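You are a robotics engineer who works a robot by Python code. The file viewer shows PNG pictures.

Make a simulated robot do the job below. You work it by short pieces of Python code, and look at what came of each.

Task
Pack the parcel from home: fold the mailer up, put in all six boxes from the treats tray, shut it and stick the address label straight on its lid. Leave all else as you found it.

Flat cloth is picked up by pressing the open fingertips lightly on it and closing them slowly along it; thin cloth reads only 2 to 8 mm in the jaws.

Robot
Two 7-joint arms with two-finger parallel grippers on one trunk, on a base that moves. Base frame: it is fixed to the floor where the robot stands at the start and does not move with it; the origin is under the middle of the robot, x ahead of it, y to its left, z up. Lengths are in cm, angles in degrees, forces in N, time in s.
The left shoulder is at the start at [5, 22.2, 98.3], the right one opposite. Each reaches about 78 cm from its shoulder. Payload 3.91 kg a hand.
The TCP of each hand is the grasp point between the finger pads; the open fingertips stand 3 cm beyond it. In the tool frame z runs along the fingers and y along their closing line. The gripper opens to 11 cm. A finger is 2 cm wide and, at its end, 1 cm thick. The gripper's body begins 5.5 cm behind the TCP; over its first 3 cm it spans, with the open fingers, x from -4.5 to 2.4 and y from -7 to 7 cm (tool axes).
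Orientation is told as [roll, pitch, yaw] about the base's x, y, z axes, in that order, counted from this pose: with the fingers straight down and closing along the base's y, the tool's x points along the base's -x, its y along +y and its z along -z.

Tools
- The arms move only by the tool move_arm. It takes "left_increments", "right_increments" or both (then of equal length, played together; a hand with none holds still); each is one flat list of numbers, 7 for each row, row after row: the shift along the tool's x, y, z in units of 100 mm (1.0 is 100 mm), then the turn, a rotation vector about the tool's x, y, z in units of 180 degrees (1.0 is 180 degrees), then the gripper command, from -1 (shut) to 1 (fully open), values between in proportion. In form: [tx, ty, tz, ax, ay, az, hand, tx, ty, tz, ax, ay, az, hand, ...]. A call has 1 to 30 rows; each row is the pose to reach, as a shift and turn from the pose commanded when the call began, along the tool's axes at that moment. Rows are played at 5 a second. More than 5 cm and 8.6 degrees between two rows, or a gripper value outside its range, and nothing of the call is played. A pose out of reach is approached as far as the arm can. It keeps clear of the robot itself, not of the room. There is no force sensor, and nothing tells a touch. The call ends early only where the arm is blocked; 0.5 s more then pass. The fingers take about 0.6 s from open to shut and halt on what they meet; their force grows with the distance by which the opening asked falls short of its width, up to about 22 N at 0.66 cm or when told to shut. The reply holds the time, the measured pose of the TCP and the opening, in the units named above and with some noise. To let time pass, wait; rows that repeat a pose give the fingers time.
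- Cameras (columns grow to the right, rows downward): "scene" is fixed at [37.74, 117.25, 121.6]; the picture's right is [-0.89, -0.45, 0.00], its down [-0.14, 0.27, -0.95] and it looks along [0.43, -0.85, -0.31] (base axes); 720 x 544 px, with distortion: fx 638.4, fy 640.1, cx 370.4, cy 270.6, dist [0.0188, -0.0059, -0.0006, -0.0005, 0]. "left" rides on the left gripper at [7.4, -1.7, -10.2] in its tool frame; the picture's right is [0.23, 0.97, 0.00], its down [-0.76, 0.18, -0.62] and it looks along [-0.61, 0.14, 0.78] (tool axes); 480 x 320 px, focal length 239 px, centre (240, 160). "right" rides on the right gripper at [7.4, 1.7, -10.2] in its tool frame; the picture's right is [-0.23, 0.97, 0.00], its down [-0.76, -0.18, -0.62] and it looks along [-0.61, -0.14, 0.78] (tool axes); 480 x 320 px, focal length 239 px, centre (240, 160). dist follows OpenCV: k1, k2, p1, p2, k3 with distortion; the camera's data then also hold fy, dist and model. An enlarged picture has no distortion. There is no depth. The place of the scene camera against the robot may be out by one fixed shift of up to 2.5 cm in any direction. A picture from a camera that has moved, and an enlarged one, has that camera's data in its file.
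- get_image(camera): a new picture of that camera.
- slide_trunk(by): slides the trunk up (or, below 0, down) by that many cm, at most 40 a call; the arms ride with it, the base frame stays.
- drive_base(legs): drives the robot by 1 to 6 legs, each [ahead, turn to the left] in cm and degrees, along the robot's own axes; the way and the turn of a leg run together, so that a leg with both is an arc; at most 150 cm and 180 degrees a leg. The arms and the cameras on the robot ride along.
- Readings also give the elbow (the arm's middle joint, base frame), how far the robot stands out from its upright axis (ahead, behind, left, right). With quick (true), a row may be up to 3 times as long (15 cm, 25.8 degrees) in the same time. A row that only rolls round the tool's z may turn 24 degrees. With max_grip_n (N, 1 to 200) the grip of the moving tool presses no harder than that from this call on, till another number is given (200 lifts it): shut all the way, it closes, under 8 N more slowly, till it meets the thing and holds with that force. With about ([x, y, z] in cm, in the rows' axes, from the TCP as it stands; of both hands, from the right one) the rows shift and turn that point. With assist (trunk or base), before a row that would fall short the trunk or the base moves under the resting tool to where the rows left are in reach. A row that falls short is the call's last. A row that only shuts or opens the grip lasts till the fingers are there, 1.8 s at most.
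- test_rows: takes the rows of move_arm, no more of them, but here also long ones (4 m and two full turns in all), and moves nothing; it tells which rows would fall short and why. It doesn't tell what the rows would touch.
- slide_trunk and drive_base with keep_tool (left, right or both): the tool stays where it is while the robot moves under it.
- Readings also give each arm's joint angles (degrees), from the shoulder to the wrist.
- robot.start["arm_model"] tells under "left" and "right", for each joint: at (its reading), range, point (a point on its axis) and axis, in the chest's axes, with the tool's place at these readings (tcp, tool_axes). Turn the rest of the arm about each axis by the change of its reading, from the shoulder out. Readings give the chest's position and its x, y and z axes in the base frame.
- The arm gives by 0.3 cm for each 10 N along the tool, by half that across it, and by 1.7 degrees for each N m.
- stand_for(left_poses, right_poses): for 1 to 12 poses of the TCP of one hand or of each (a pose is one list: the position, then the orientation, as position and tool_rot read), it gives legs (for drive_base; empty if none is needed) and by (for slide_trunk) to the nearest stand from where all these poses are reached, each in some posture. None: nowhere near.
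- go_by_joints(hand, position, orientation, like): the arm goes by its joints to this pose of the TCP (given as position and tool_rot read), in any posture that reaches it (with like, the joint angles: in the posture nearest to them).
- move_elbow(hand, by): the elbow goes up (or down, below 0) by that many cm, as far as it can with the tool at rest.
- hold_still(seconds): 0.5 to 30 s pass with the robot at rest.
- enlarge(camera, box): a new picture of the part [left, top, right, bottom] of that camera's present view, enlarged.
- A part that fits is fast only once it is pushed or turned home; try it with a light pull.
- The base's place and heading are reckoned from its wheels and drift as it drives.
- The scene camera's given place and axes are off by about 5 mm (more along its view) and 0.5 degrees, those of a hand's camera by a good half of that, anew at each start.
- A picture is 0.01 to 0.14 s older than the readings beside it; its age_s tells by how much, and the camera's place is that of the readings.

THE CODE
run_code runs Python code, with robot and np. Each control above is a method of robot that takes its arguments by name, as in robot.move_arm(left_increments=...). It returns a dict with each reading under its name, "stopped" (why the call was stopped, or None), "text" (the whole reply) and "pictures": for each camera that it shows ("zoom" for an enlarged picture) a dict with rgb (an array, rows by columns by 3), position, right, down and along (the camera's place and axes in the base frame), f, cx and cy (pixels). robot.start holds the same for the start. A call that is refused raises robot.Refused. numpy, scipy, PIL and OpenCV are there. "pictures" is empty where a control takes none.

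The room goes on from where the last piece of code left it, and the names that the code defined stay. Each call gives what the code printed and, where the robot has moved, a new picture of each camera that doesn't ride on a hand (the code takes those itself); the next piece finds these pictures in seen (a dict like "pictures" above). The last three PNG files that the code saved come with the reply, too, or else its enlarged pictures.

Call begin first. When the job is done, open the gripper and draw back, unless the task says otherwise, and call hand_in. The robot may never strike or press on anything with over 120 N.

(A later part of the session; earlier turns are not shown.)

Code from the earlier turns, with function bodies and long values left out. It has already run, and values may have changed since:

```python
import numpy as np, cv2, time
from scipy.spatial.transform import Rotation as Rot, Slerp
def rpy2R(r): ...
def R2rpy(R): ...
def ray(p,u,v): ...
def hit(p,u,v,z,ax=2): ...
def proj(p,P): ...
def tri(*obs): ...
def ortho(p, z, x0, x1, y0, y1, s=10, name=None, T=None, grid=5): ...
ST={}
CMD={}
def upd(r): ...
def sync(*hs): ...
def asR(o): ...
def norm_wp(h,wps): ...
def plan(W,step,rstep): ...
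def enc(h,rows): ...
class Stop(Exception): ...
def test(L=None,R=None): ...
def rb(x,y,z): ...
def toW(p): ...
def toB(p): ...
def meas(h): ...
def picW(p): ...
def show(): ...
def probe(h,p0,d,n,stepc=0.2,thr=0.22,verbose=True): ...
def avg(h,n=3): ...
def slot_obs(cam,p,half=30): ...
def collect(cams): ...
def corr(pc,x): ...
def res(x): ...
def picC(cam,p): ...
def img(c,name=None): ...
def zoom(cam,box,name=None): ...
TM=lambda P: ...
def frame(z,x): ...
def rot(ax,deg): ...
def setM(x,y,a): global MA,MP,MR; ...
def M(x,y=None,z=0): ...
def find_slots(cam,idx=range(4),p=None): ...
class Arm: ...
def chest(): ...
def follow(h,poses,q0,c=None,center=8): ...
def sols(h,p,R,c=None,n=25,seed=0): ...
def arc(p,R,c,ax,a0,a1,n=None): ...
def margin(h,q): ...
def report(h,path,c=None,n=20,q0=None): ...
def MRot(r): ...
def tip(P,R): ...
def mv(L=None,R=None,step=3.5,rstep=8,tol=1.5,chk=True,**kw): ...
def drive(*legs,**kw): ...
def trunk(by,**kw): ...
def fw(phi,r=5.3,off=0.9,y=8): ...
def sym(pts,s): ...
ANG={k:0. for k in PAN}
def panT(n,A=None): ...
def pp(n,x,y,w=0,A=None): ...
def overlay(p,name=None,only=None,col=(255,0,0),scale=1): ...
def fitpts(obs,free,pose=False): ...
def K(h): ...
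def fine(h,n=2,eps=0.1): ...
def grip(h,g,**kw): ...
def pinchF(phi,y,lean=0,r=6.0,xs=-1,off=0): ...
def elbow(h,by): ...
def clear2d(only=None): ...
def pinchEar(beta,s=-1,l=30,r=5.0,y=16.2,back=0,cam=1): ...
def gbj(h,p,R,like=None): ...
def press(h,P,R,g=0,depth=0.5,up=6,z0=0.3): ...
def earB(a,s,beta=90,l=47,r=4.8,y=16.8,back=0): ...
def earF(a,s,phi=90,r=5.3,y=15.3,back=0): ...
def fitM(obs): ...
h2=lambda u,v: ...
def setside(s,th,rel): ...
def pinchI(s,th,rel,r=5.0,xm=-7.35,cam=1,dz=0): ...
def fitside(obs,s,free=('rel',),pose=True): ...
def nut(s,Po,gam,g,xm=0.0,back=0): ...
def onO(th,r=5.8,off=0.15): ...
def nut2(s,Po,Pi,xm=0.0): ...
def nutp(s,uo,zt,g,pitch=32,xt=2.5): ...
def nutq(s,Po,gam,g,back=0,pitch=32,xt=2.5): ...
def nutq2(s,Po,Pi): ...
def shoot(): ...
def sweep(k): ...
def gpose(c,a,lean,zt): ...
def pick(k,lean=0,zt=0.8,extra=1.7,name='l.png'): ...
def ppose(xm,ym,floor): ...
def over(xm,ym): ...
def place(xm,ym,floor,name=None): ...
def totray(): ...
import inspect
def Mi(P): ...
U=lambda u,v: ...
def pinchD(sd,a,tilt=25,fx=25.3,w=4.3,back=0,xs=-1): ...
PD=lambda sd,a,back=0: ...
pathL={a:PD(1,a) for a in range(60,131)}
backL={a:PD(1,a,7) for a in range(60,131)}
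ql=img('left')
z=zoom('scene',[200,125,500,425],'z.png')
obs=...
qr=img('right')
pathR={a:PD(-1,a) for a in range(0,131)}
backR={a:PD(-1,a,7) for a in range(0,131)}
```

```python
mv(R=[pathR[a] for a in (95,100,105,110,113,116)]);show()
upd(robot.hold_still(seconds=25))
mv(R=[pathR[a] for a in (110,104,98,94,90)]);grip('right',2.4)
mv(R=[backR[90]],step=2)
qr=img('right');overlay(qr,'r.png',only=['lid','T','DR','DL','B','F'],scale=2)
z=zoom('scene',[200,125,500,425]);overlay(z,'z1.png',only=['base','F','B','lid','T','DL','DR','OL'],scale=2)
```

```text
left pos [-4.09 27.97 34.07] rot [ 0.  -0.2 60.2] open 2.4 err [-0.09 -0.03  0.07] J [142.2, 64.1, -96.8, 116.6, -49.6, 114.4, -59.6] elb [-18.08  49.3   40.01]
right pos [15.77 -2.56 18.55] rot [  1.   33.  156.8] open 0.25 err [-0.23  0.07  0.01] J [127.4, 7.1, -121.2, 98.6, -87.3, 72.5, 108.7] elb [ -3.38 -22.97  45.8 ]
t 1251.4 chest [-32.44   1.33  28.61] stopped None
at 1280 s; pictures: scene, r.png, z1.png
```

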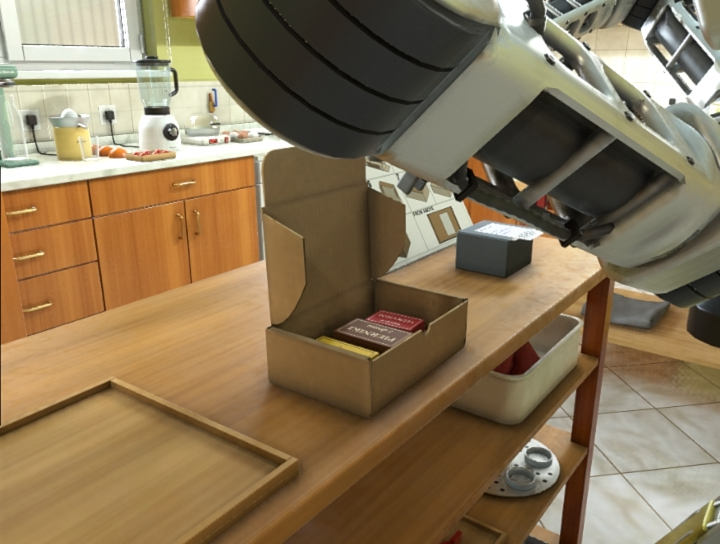

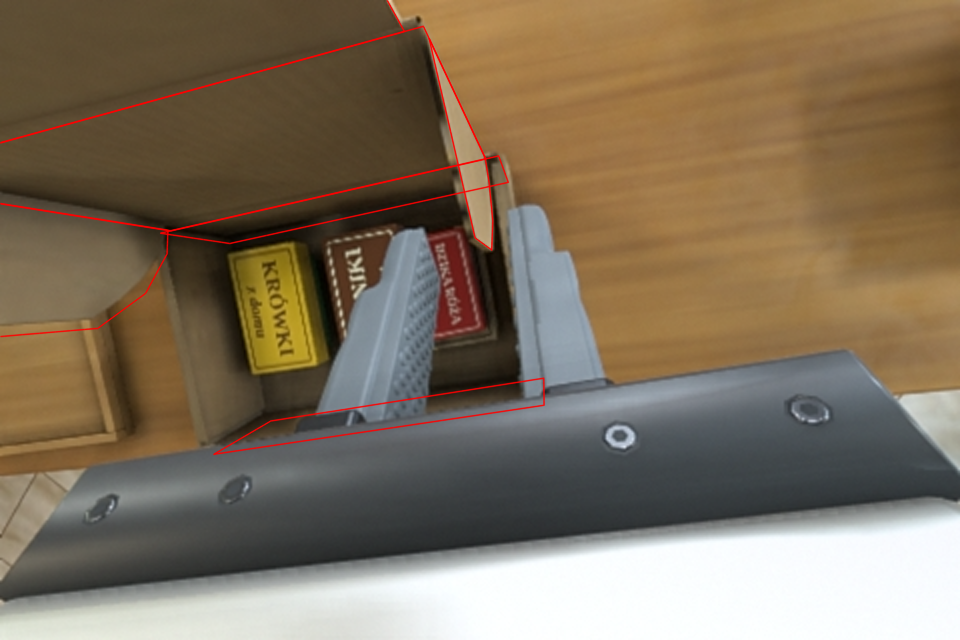

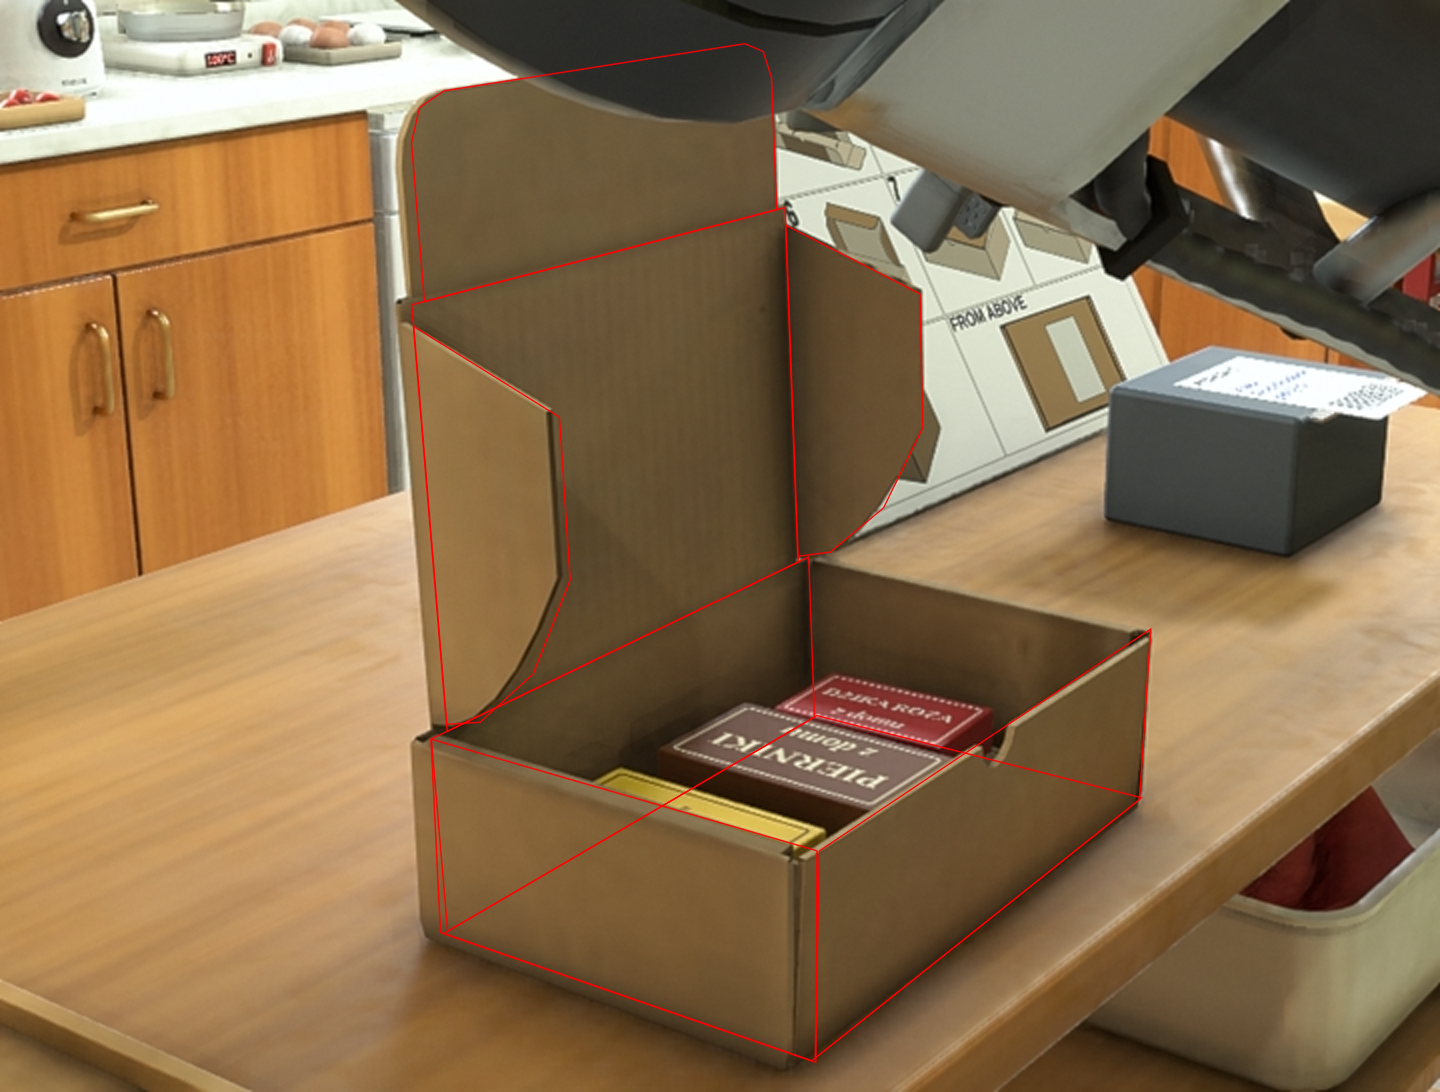

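```python
obs=[(z,'DL',26.3,16.9,U(549,411)),(z,'DL',21,16.9,U(559,577)),(z,'lid',29.3,10.8,U(402,301)),(z,'lid',29.3,-10.8,U(783,208)),(z,'DR',26.3,-16.9,U(921,291)),(z,'F',-14.65,11.6,U(803,857)),(z,'F',-14.65,-11.6,U(1148,632)),(z,'base',-7.55,11.8,U(796,1066)),(z,'base',-7.55,-11.8,U(1139,801)),
(qr,'lid',29.3,-10.8,U(419,20)),(qr,'DR',26.3,-16.9,U(490,248)),(qr,'B',14.65,11.6,U(166,229)),(qr,'B',14.65,-11.6,U(497,156)),(qr,'DL',21,16.9,U(90,318))]
fitpts(obs,['B','F','DL','DR'],pose=True)
def pinchT(a,y=0,lean=0,xs=1,r=4.8,back=0,lid=None):
    A=dict(ANG);A['T']=a
    if lid is not None:A['lid']=lid
    Rp,t=panT('T',A);T=np.radians(lean)
    zt=Rp@[-np.cos(T),np.sin(T),0];xt=xs*Rp@[np.sin(T),np.cos(T),0]
    R=frame(zt,xt);return Rp@[29.3+r,y,0]+t-back*zt,R
c0=chest()[0];print(c0)
for h,y,sg in (('right',-2,1),('left',2,-1)):
  for lean in (0,30,50):
    for xs in (1,-1):
      for cx in (-32.4,-42):
        path=[pinchT(0,y,sg*lean,xs,back=6)]+[pinchT(a,y,sg*lean,xs) for a in (0,20,40,60,80,95,106)]
        q0=ST[h+'_joint angles']
        o=follow(h,path,[110,40,-100,80,-50,80,-55] if xs*sg>0 else [110,40,-100,80,-50,80,100],[cx,1.3,c0[2]])
        print(h,lean,xs,cx,'err',round(max(x[1] for x in o),1),'mar',round(min(margin(h,x[0]) for x in o)),o[1][0].round(),o[-1][0].round(),'wr',o[-1][3].round())
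```

```text
{'B': np.float64(87.0), 'F': np.float64(89.4), 'DL': np.float64(88.1), 'DR': np.float64(84.7)} [11.4   6.18  0.  ] 1.43 res px 6.3
[-32.41   1.35  28.6 ]
right 0 1 -32.4 err 28.6 mar 0 [109. -23. -90.   2. -77. 111. -64.] [  71.  -23. -147.    2. -164.   61.   41.] wr [23.  2. 10.]
right 0 1 -42 err 7.2 mar 0 [ 111.  -13. -110.   22.  -58.   94.  -58.] [ 114.  -13. -144.   92. -164.   89.   56.] wr [-3.  4. 16.]
right 0 -1 -32.4 err 10.9 mar 0 [ 110.  -23. -101.    7.  -68.  110.  120.] [  94.   12.  -93.  115. -164.   99.  172.] wr [-3.  3. 29.]
right 0 -1 -42 err 10.3 mar 0 [ 109.  -20. -112.    6.  -57.  100.  116.] [  94.   11.  -96.   95. -164.   80.  172.] wr [-2.  4. 28.]
right 30 1 -32.4 err 1.3 mar 0 [110.  10. -96.  57. -49.  79. -45.] [   4.  -17.  -22.  119. -160.   32. -126.] wr [-0. -6. 17.]
right 30 1 -42 err 3.8 mar 0 [106.  -5. -98.  20. -46.  87. -62.] [  23.  -13.  -18.   98. -153.   26. -123.] wr [-0. -6. 17.]
right 30 -1 -32.4 err 1.3 mar 0 [ 112.   10. -102.   57.  -44.   77.  133.] [   4.  -19.  -21.  119. -159.   33.   51.] wr [-0. -6. 17.]
right 30 -1 -42 err 3.8 mar 0 [ 106.   -5. -101.   20.  -44.   87.  117.] [  23.  -14.  -17.   98. -152.   26.   54.] wr [-0. -6. 17.]
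right 50 1 -32.4 err 0.0 mar 7 [102.  21. -91.  67. -42.  64. -50.] [  30.   22.  -41.  115. -146.   21.  -93.] wr [  4. -11.  18.]
right 50 1 -42 err 1.7 mar 18 [100.  -0. -91.  20. -38.  82. -68.] [  53.   26.  -58.   92. -136.    4.  -87.] wr [  4. -11.  18.]
right 50 -1 -32.4 err 0.0 mar 5 [106.  20. -97.  67. -36.  62. 127.] [  96.   34. -119.  115.  -52.  -44.   40.] wr [  4. -11.  18.]
right 50 -1 -42 err 1.6 mar 18 [101.  -1. -94.  20. -35.  81. 111.] [  92.   28. -113.   92.  -68.  -32.   61.] wr [  4. -11.  18.]
left 0 1 -32.4 err 17.1 mar 0 [ 120.    9. -112.   55.  -54.   96.  133.] [  92.   33.  -89.  129. -164.   96.  172.] wr [-3.  9. 30.]
left 0 1 -42 err 10.4 mar 0 [ 111.   -5. -111.   20.  -60.  101.  116.] [  93.   30.  -93.  108. -164.   77.  172.] wr [-2.  9. 29.]
left 0 -1 -32.4 err 0.2 mar 0 [ 118.    9. -109.   55.  -57.   97.  -46.] [ 121.   -4. -147.  123. -164.  110.   64.] wr [-3.  8. 17.]
left 0 -1 -42 err 5.0 mar 0 [ 110.   -5. -109.   20.  -62.  101.  -64.] [ 118.   -2. -147.  103. -164.   92.   59.] wr [-3.  6. 18.]
left 30 1 -32.4 err 0.0 mar 1 [ 114.   26. -103.   68.  -45.   78.  131.] [   5.   -2.  -12.  127. -150.   35.   60.] wr [-1. 17. 17.]
left 30 1 -42 err 2.3 mar 4 [ 106.    4. -101.   20.  -46.   93.  112.] [  23.    7.  -17.  106. -150.   25.   71.] wr [-1. 17. 17.]
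left 30 -1 -32.4 err 0.0 mar 0 [111.  27. -97.  68. -50.  80. -47.] [   5.   -1.  -13.  127. -151.   34. -117.] wr [-1. 17. 17.]
left 30 -1 -42 err 2.2 mar 2 [106.   4. -98.  20. -48.  93. -68.] [  23.    8.  -18.  106. -150.   24. -107.] wr [-1. 17. 17.]
left 50 1 -32.4 err 0.0 mar 19 [106.  36. -97.  74. -36.  67. 125.] [  29.   44.  -39.  121. -138.   11.   92.] wr [ 3. 23. 18.]
left 50 1 -42 err 0.8 mar 15 [101.   8. -93.  18. -36.  90. 107.] [  87.   45. -106.   98.  -85.  -26.   71.] wr [ 3. 23. 18.]
left 50 -1 -32.4 err 0.0 mar 15 [103.  36. -91.  74. -41.  68. -53.] [  29.   44.  -40.  121. -141.   10.  -84.] wr [ 3. 23. 18.]
left 50 -1 -42 err 0.8 mar 15 [100.   8. -90.  18. -39.  90. -73.] [  57.   44.  -65.   98. -127.   -5.  -86.] wr [ 3. 23. 18.]
at 1280 s; pictures: none, as the robot has not moved
```

```python
mv(R=[([6,-16,32],[0,0,-120])]);mv(R=[([2,-24,28],[0,0,-45])])
for lean,r in ((35,5.6),(40,6.0),(45,6.4)):
    path=[pinchT(0,0,-lean,-1,r,back=6)]+[pinchT(a,0,-lean,-1,r) for a in (0,20,40,60,80,95,106,70)]+[pinchT(70,0,-lean,-1,r,back=6)]
    print(lean,test(L=path))
    o=follow('left',path,ST['left_joint angles']);print([round(x[1],1) for x in o],[round(margin('left',x[0])) for x in o],o[-3][2].round(),o[-3][3].round())
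print(Rot.from_matrix(path[0][1]@rpy2R([0,0,0]).T).as_euler('xyz',degrees=True),path[0][0])
```

```text
35 every row is in reach
[np.float64(0.0), np.float64(0.0), np.float64(0.0), np.float64(0.0), np.float64(0.0), np.float64(0.0), np.float64(0.0), np.float64(0.0), np.float64(0.0), np.float64(0.0)] [31, 39, 48, 33, 19, 1, 3, 13, 9, 4] [-22.  25.  -1.] [-1. 17. 17.]
40 every row is in reach
[np.float64(0.0), np.float64(0.0), np.float64(0.0), np.float64(0.0), np.float64(0.0), np.float64(0.0), np.float64(0.0), np.float64(0.0), np.float64(0.0), np.float64(0.0)] [34, 42, 49, 33, 19, 2, 6, 15, 15, 5] [-20.  32.   1.] [-0. 18. 17.]
45 every row is in reach
[np.float64(0.0), np.float64(0.0), np.float64(0.0), np.float64(0.0), np.float64(0.0), np.float64(0.0), np.float64(0.0), np.float64(0.0), np.float64(0.0), np.float64(0.0)] [37, 45, 50, 33, 20, 5, 9, 17, 16, 7] [-18.  37.   4.] [ 0. 19. 17.]
[ 4.27 44.92 94.44] [20.55 10.65 32.47]
at 1285 s; pictures: scene
```

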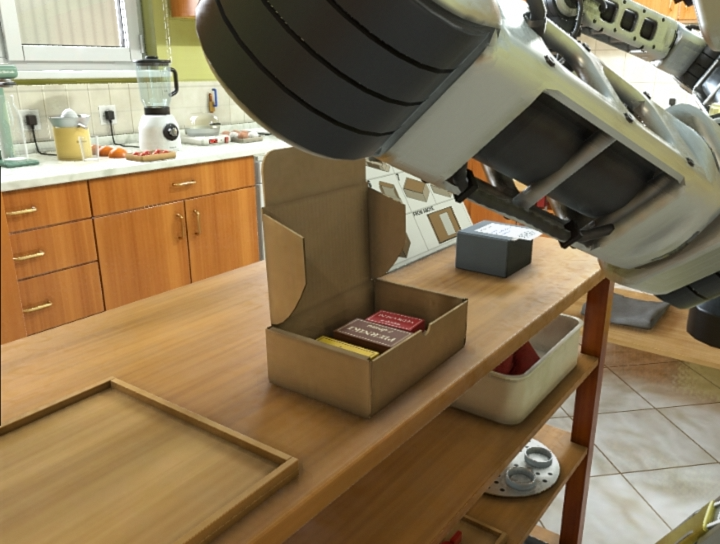

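```python
PT=lambda a,back=0:pinchT(a,0,-45,-1,6.3,back)
p0,R0=PT(0,6)
mv(L=[(p0+[-8,8,3],R0,3.2),(p0,)]);fine('left')
ql=img('left');overlay(ql,'l.png',only=['lid','T','DR','DL','B','F'],scale=2)
```

```text
at 1291 s; pictures: scene, l.png
```

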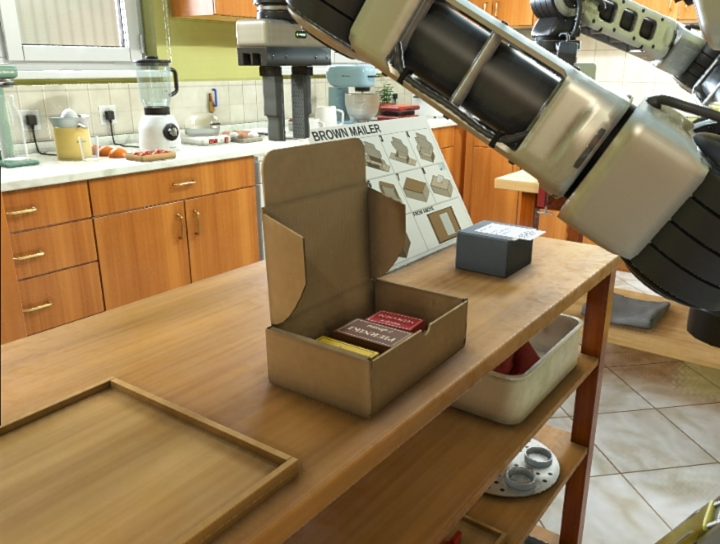

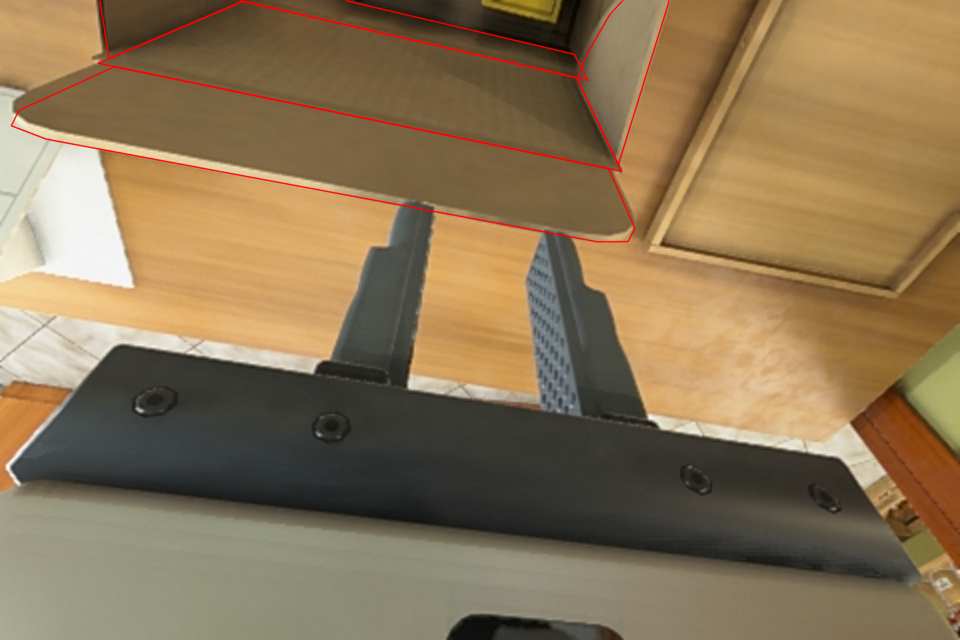

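```python
show();print(p0,R0.round(2));print(meas('left')[1].round(2));print(ql['position'],ql['along'],ql['right'])
ql=img('left');print(ql['position'],ql['along']);overlay(ql,'l.png',only=['lid','T','DR','DL','B','F'],scale=2)
```

```text
left pos [20.61 11.17 32.39] rot [-0.1  0.1 -0.3] open 3.23 err [0.07 0.52 0.02] J [121.0, 11.0, -103.0, 50.4, -62.1, 104.3, -140.7] elb [-1.94 27.33 43.34]
right pos [  1.66 -24.06  27.95] rot [  0.1   0.1 -45.2] open 2.41 err [-0.34 -0.06 -0.05] J [127.1, 61.7, -95.9, 115.5, -61.8, 106.2, -77.8] elb [-14.57 -46.21  38.  ]
t 1291.2 chest [-32.42   1.34  28.6 ] stopped None
[20.55 10.65 32.37] [[ 0.05 -1.   -0.02]
 [-0.71 -0.02 -0.71]
 [ 0.71  0.05 -0.71]]
[[ 0.05 -1.   -0.02]
 [-0.71 -0.02 -0.71]
 [ 0.71  0.05 -0.7 ]]
[13.31  9.35 42.64] [ 0.61  0.14 -0.78] [-0.22  0.97 -0.  ]
[13.31  9.35 42.64] [ 0.61  0.14 -0.78]
at 1291 s; pictures: l.png
```

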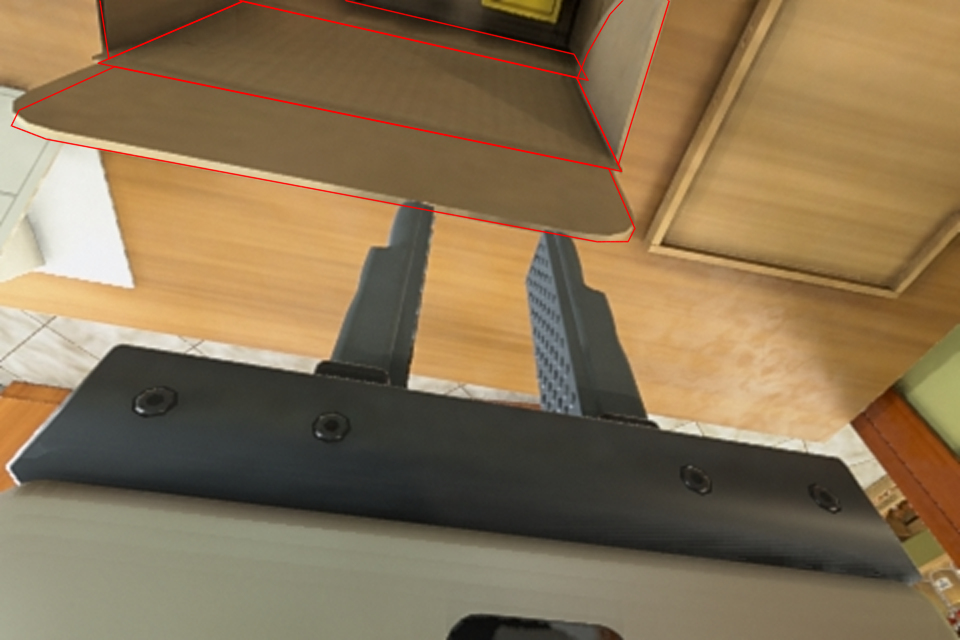

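```python
import types,dis
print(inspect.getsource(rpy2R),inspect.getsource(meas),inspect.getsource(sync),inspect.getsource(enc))
G=globals();used=set()
def names(co):
    s={i.argval for i in dis.get_instructions(co) if i.opname=='LOAD_GLOBAL'}
    for k in co.co_consts:
        if isinstance(k,types.CodeType):s|=names(k)
    return s
for k,v in list(G.items()):
    if isinstance(v,types.FunctionType) and v.__globals__ is G:used|=names(v.__code__)
print(sorted(n for n in used if n in G and not callable(G[n])))
```

```text
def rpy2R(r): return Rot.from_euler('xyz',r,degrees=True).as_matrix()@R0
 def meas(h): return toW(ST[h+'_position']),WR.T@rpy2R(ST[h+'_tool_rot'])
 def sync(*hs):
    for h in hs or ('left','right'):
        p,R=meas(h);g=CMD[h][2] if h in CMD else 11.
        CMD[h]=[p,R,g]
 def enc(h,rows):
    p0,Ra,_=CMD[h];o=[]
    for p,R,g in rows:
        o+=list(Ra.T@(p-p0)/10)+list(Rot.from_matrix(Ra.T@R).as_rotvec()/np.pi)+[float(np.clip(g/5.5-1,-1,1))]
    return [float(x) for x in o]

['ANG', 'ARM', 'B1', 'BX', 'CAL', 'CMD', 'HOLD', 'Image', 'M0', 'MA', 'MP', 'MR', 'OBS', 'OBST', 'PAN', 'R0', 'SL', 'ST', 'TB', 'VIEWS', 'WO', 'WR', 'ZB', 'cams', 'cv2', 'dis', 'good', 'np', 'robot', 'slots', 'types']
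at 1291 s; pictures: none, as the robot has not moved
```

```python
R0=np.diag([-1.,1,-1]);sync('left');print(CMD['left'][1].round(2),meas('right')[1].round(2),CMD['right'][1].round(2))
print([k for k,v in G.items() if isinstance(v,types.FunctionType) and v.__globals__ is G and 'M0' in names(v.__code__)])
pa,Ra=PT(0,6)
mv(L=[(pa+[-5,4,4],)]);mv(L=[(pa+[-5,4,4],Ra),(pa,)]);fine('left')
ql=img('left');overlay(ql,'l.png',only=['lid','T','DR','DL','B','F'],scale=2);show()
```

```text
[[-1.    0.01 -0.  ]
 [ 0.01  1.   -0.  ]
 [ 0.   -0.   -1.  ]] [[-0.7   0.71  0.  ]
 [ 0.71  0.7   0.  ]
 [ 0.    0.   -1.  ]] [[-0.71  0.71 -0.  ]
 [ 0.71  0.71 -0.  ]
 [-0.    0.   -1.  ]]
['TM']
left pos [20.46 10.63 32.26] rot [ 4.1 45.  94.4] open 3.23 err [-0.09 -0.02 -0.11] J [117.7, 32.4, -105.3, 66.6, -30.1, 75.5, -56.3] elb [-3.84 37.78 40.37]
right pos [  1.67 -24.06  27.95] rot [  0.1   0.1 -45.2] open 2.41 err [-0.33 -0.06 -0.05] J [127.2, 61.7, -95.9, 115.5, -61.7, 106.3, -77.8] elb [-14.57 -46.21  38.  ]
t 1297.0 chest [-32.41   1.35  28.57] stopped None
at 1297 s; pictures: scene, l.png
```

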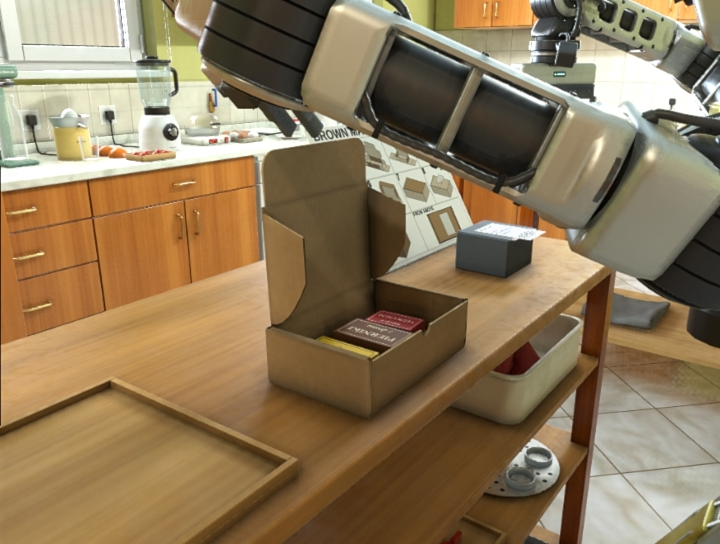

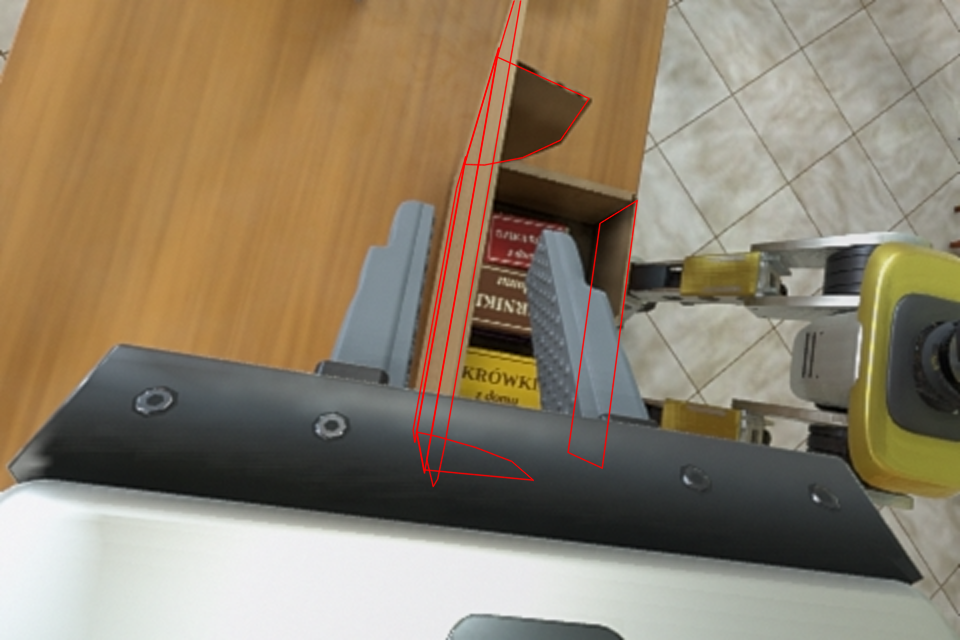

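```python
ANG['B']=87.5
mv(L=[PT(0,1.5)],step=2);mv(L=[PT(0)],step=1);fine('left')
print(grip('left',0))
mv(L=[PT(a) for a in range(5,61,5)]);ANG['T']=60;show()
overlay(img('left'),'l.png',only=['lid','T','DR','DL','B','F'],scale=2)
print(test(L=[PT(a) for a in range(65,107,5)]))
```

```text
0.27
left pos [14.29  6.13 25.51] rot [-65.1  22.7  51.9] open 0.27 err [-0.29 -0.12  0.28] J [120.8, 49.3, -115.8, 124.8, -133.7, 22.8, 0.4] elb [-9.22 44.88 38.57]
right pos [  1.64 -24.08  27.97] rot [  0.1   0.1 -45.2] open 2.41 err [-0.36 -0.08 -0.03] J [127.2, 61.6, -95.9, 115.4, -61.7, 106.3, -77.8] elb [-14.57 -46.21  38.  ]
t 1303.7 chest [-32.44   1.33  28.53] stopped None
every row is in reach
at 1304 s; pictures: scene, l.png
```

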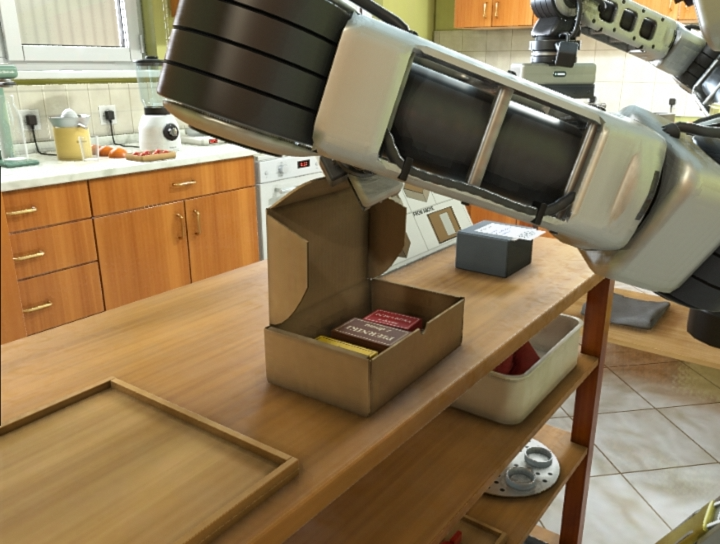

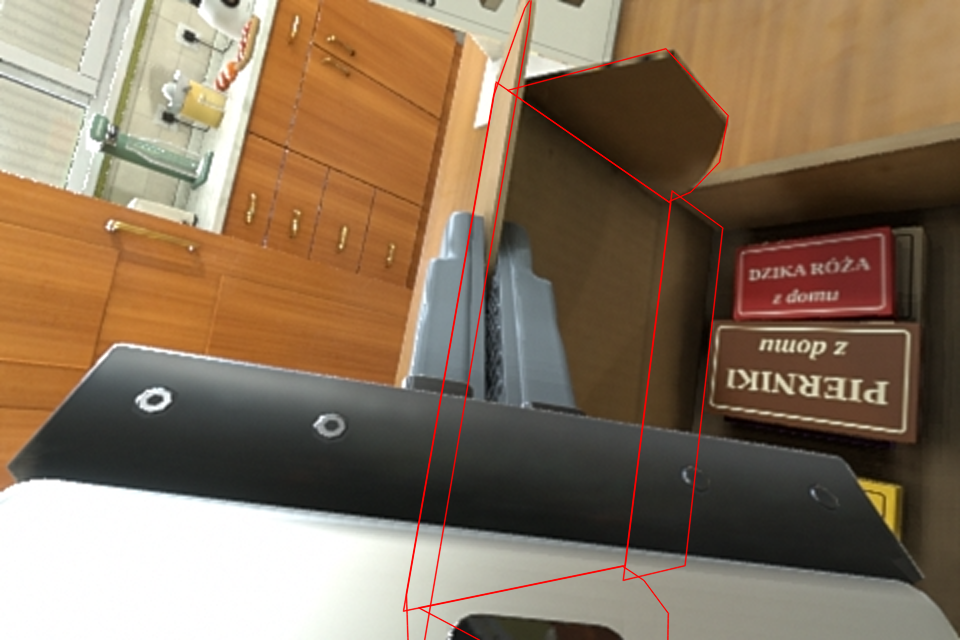

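```python
for aa in ((63,66,69,72,75),(78,81,84,87,90)):
    mv(L=[PT(a) for a in aa]);show()
ANG['T']=90;overlay(img('left'),'l.png',only=['lid','T','DR','DL','B','F'],scale=2)
```

```text
left pos [13.78  6.1  24.08] rot [-77.1  12.6  48.1] open 0.27 err [-0.11 -0.14  0.34] J [99.3, 54.0, -101.1, 130.2, -163.9, 31.1, 3.8] elb [-8.27 46.48 31.12]
right pos [  1.64 -24.06  27.98] rot [  0.    0.2 -45.1] open 2.41 err [-0.36 -0.06 -0.02] J [128.3, 61.6, -97.1, 115.4, -61.5, 105.9, -78.1] elb [-14.86 -46.2   38.08]
t 1305.2 chest [-32.44   1.34  28.53] stopped None
left pos [13.38  6.16 22.25] rot [-88.2   1.7  46.6] open 0.27 err [-0.23 -0.08  0.13] J [42.8, 46.4, -50.2, 131.0, -164.2, 33.7, -41.3] elb [-11.79  44.04  13.27]
right pos [  1.63 -24.08  27.96] rot [  0.    0.2 -45.2] open 2.41 err [-0.37 -0.08 -0.04] J [128.2, 61.6, -97.0, 115.5, -61.5, 105.9, -78.0] elb [-14.86 -46.2   38.08]
t 1306.6 chest [-32.45   1.34  28.55] stopped None
at 1307 s; pictures: scene, l.png
```

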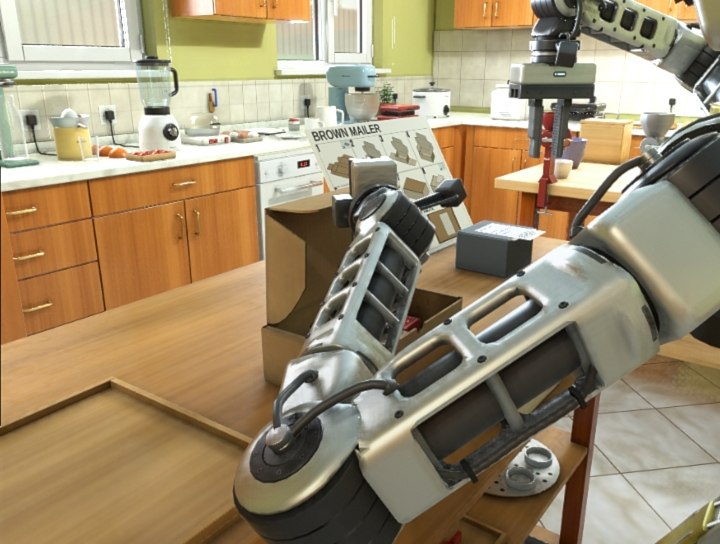

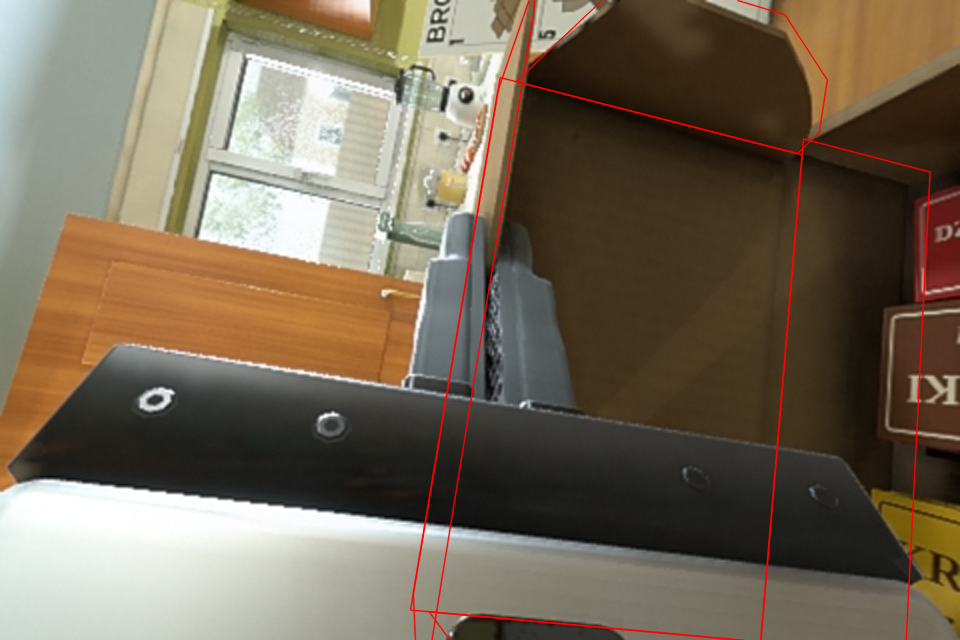

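```python
mv(L=[PT(a) for a in (93,96,99)]);print(ST['left_elbow'],toW(ST['left_elbow']))
mv(L=[PT(a) for a in (102,105,107)]);print(toW(ST['left_elbow']))
mv(L=[PT(a) for a in (103,99,95,91,87,83,79,75,71,68)]);show()
grip('left',2.6);mv(L=[PT(68,7)],step=2);ANG['T']=66
ql=img('left');overlay(ql,'l.png',only=['lid','T','DR','DL','B','F'],scale=2)
```

```text
[53.06, 87.06, 92.19] [-14.63  41.51   8.23]
[-16.81  39.83   5.61]
left pos [14.08  6.03 24.59] rot [-72.3  17.1  49.2] open 0.27 err [-0.09 -0.22  0.13] J [43.0, 31.2, -31.0, 128.1, -133.1, 63.8, -55.1] elb [-8.34 37.93 10.61]
right pos [  1.64 -24.07  27.97] rot [  0.1   0.2 -45.2] open 2.41 err [-0.36 -0.07 -0.03] J [128.2, 61.6, -97.0, 115.4, -61.5, 105.9, -78.0] elb [-14.86 -46.2   38.08]
t 1311.4 chest [-32.44   1.34  28.52] stopped None
at 1313 s; pictures: scene, l.png
```

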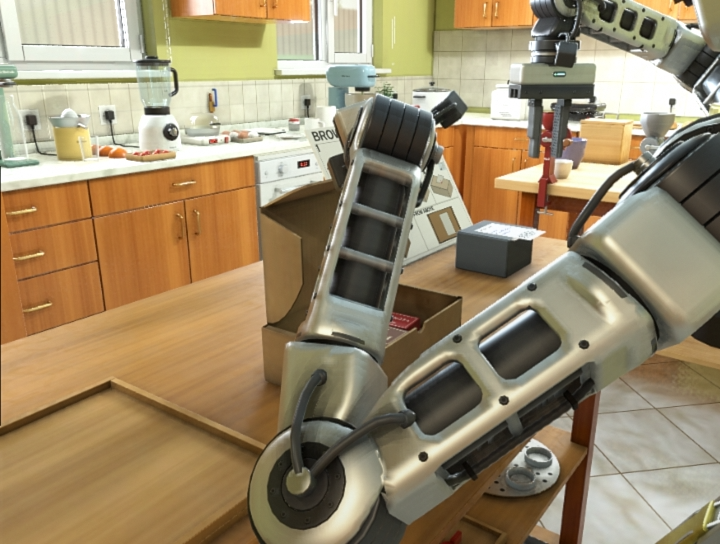

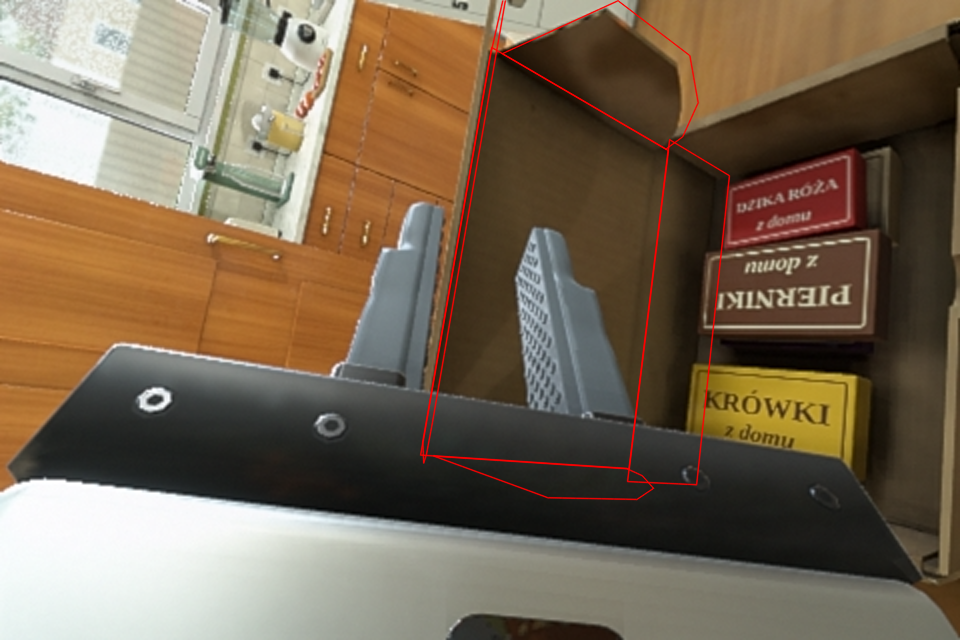

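```python
mv(L=[(CMD['left'][0]+[-2,4,4],)])
elbow('left',22);show()
mv(L=[([6,22,33],[0,0,40])]);mv(L=[([4,22,36],[0,0,0],6)]);show()
z=zoom('scene',[200,125,500,425]);overlay(z,'z1.png',only=['base','F','B','lid','T','DL','DR','OL'],scale=2)
ql=img('left');overlay(ql,'l.png',only=['lid','T','DR','DL','B','F'],scale=2)
```

```text
left [140.7, 76.2, -123.4, 139.9, -106.4, 24.0, -34.3] [-21.04  52.01  34.44] ['left hand out of reach, approached as far as the arm can: row 1']
left pos [ 7.38 14.78 30.65] rot [-72.   17.1  49.2] open 2.62 err [-0.16 -0.3   0.14] J [140.7, 76.2, -123.4, 139.9, -106.4, 24.0, -34.3] elb [-21.04  52.01  34.44]
right pos [  1.63 -24.07  28.01] rot [  0.1   0.2 -45.2] open 2.41 err [-0.37 -0.07  0.01] J [127.5, 61.6, -96.1, 115.4, -61.6, 106.3, -77.9] elb [-14.56 -46.02  37.85]
t 1317.5 chest [-32.45   1.34  28.51] stopped None
left pos [ 3.87 21.85 36.01] rot [-0.2  0.1 -0.1] open 6.02 err [-0.13 -0.15  0.01] J [143.7, 44.7, -107.8, 99.1, -49.6, 105.2, -126.0] elb [-13.87  43.    46.04]
right pos [  1.67 -24.06  27.95] rot [  0.1   0.2 -45.2] open 2.41 err [-0.33 -0.06 -0.05] J [127.5, 61.6, -96.2, 115.4, -61.6, 106.2, -77.9] elb [-14.56 -46.02  37.85]
t 1321.3 chest [-32.41   1.35  28.53] stopped None
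at 1321 s; pictures: scene, z1.png, l.png
```

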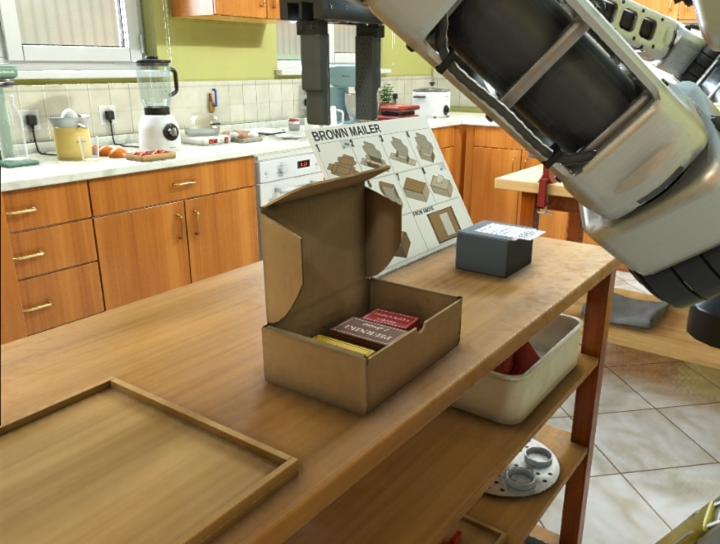

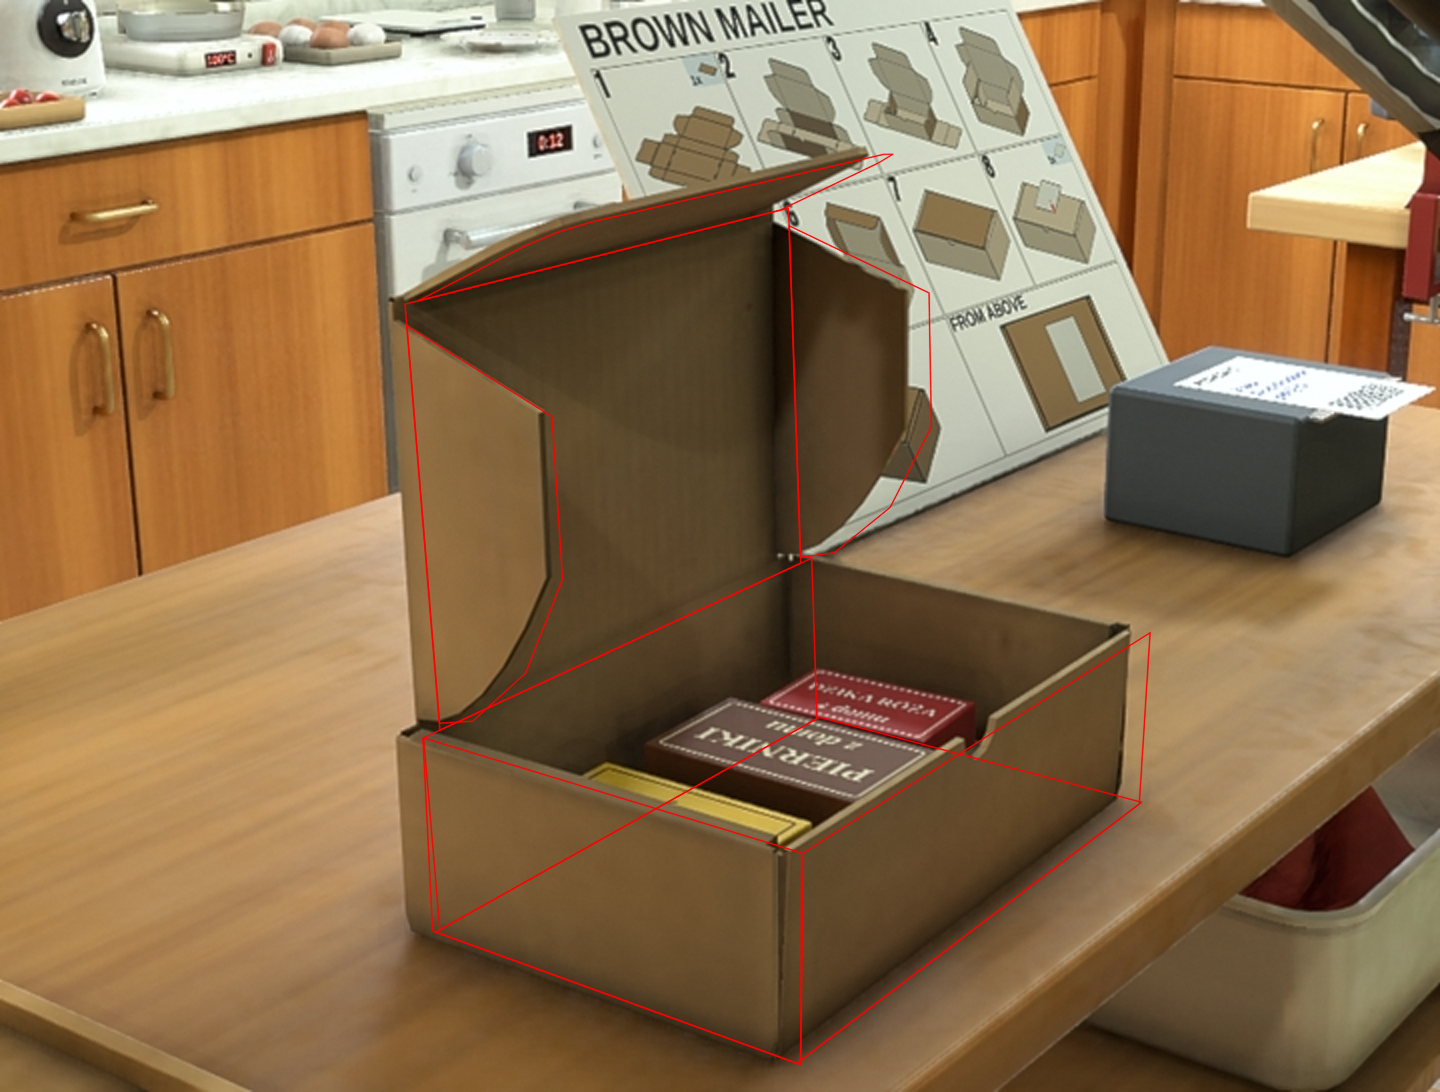

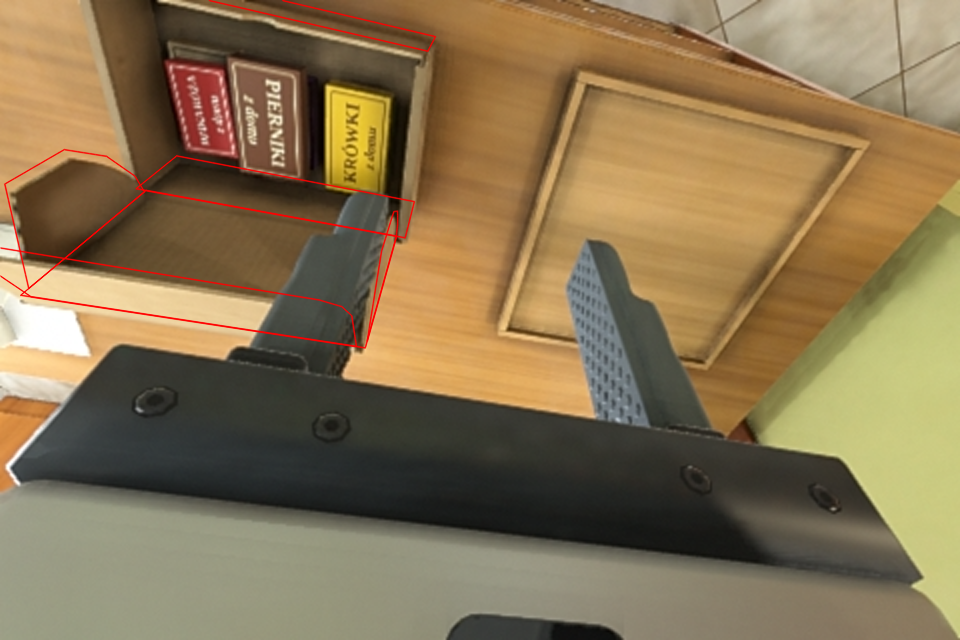

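```python
obs=[(z,'DL',26.3,16.9,U(542,412)),(z,'DL',21,16.9,U(548,577)),(z,'lid',29.3,10.8,U(393,301)),(z,'lid',29.3,-10.8,U(772,208)),(z,'DR',26.3,-16.9,U(907,290)),(z,'F',-14.65,11.6,U(787,848)),(z,'F',-14.65,-11.6,U(1128,626)),(z,'base',-7.55,11.8,U(781,1054)),(z,'base',-7.55,-11.8,U(1118,795)),(z,'B',14.65,11.6,U(410,729)),(z,'T',35.85,8.5,U(553,222)),
(ql,'F',-14.65,11.6,U(433,52)),(ql,'B',14.65,11.6,U(402,239)),(ql,'lid',29.3,10.8,U(361,349)),(ql,'DR',26.3,-16.9,U(8,195)),(ql,'DR',21,-16.9,U(68,160)),(ql,'B',14.65,-11.6,U(136,192))]
fitpts(obs,['B','F','DL','DR','T','lid'],pose=True)
zc=zoom('scene',[355,150,475,262],'card.png')
def touch(P,n,R,g):
    C=np.array([[sx*0.85,sy*(g/2+0.85),2.85] for sx in(1,-1) for sy in(1,-1)])@R.T
    d=C@n;c=C[d<d.min()+0.02].mean(0)
    return P-c+n*0.15
def Apose(th,s,off=0,y=0,g=6,lean=0):
    A=dict(ANG);A['lid']=180-A['B']-th;Rp,t=panT('lid',A);n=-Rp[:,2]
    R=MRot([0,lean,0]);return touch(Rp@[14.65+s,y,0]+t+n*(0.135+off),n,R,g),R,g
def Bpose(th,T,d,off=0,y=-2,tilt=25,yaw=25):
    A=dict(ANG);A['lid']=180-A['B']-th;A['T']=T;Rp,t=panT('T',A);n=-Rp[:,2]
    R=MRot([0,-(90-tilt),yaw]);return touch(Rp@[29.3+d,y,0]+t+n*(0.135+off),n,R,0),R,0
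def Fpose(zz,off=0,y=-2,tilt=25,yaw=25):
    Rp,t=panT('F');n=-Rp[:,2];R=MRot([0,-(90-tilt),yaw]);return touch(Rp@[-7.55-zz,y,0]+t+n*(0.135+off),n,R,0),R,0
print(test(L=[Apose(92,20,1),Apose(92,11,1),Apose(60,11),Apose(35,4.5),Apose(5,4.5)]))
for tilt,yaw in ((25,25),(35,25),(25,40),(35,40),(45,30)):
    kw=dict(tilt=tilt,yaw=yaw);path=[Fpose(6,5,**kw),Fpose(6,**kw),Bpose(33,66,4.5,1,**kw),Bpose(28,105,4.3,**kw)]
    print(tilt,yaw,test(R=path)[:250]);o=follow('right',path,ST['right_joint angles']);print([(x[0].round(),round(x[1],1),x[2].round(),x[3].round()) for x in o[1:4:2]])
```

```text
{'B': np.float64(88.9), 'F': np.float64(88.2), 'DL': np.float64(89.8), 'DR': np.float64(84.6), 'T': np.float64(65.1), 'lid': np.float64(-1.9)} [12.19  6.25  0.  ] 1.86 res px 8.0
every row is in reach
25 25 right hand would fall short: row 1, 2, 3, 4 (row 1: joint 4 at its end (1 is at the shoulder); short by 22.6 cm and 60.0 degrees; another posture of the arm reaches the last pose; with assist the robot looks for a place from which the rows are in rea
[(array([ 118.,  -19., -143.,  137., -164.,   87.,  -21.]), np.float64(0.0), array([ -2., -10.,  40.]), array([-14.,  -4.,  15.])), (array([ 120.,   -6., -136.,  139., -163.,   82.,  -33.]), np.float64(0.0), array([ -1., -16.,  42.]), array([-13.,  -4.,  18.]))]
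35 25 right hand would fall short: row 1, 2, 3, 4 (row 1: joint 4 at its end (1 is at the shoulder); short by 20.5 cm and 51.0 degrees; another posture of the arm reaches the last pose; with assist the robot looks for a place from which the rows are in rea
[(array([ 106.,    4., -128.,  137., -160.,   81.,  -51.]), np.float64(0.0), array([  2., -21.,  36.]), array([-13.,  -4.,  18.])), (array([ 110.,   11., -121.,  138., -153.,   77.,  -59.]), np.float64(0.0), array([  1., -25.,  37.]), array([-11.,  -4.,  22.]))]
25 40 right hand would fall short: row 1, 2, 3, 4 (row 1: joint 4 at its end (1 is at the shoulder); short by 22.6 cm and 68.0 degrees; another posture of the arm reaches the last pose; with assist the robot looks for a place from which the rows are in rea
[(array([ 127.,  -23., -143.,  139., -164.,   78.,  -19.]), np.float64(4.0), array([-5., -8., 44.]), array([-14.,  -5.,  16.])), (array([   8.,   15.,  -38.,  140., -164.,   70., -172.]), np.float64(1.5), array([-22., -28.,  -0.]), array([ -8., -10.,  19.]))]
35 40 right hand would fall short: row 1, 2, 3, 4 (row 1: joint 4 at its end (1 is at the shoulder); short by 20.7 cm and 60.0 degrees; another posture of the arm reaches the last pose; with assist the robot looks for a place from which the rows are in rea
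[(array([  61.,   34.,  -90.,  139., -164.,   71., -115.]), np.float64(0.9), array([ -5., -36.,  16.]), array([-9., -8., 19.])), (array([  71.,   34.,  -90.,  139., -159.,   71., -111.]), np.float64(0.0), array([ -3., -36.,  20.]), array([-8., -8., 22.]))]
45 30 right hand would fall short: row 1 (row 1: joint 4 at its end (1 is at the shoulder); short by 17.6 cm and 45.0 degrees; another posture of the arm reaches the last pose; with assist the robot looks for a place from which the rows are in reach)
[(array([ 101.,   16., -117.,  136., -149.,   71.,  -74.]), np.float64(0.0), array([  1., -27.,  33.]), array([-10.,  -4.,  21.])), (array([ 104.,   20., -111.,  135., -140.,   70.,  -81.]), np.float64(0.0), array([  0., -29.,  35.]), array([-8., -4., 25.]))]
at 1321 s; pictures: scene, card.png
```

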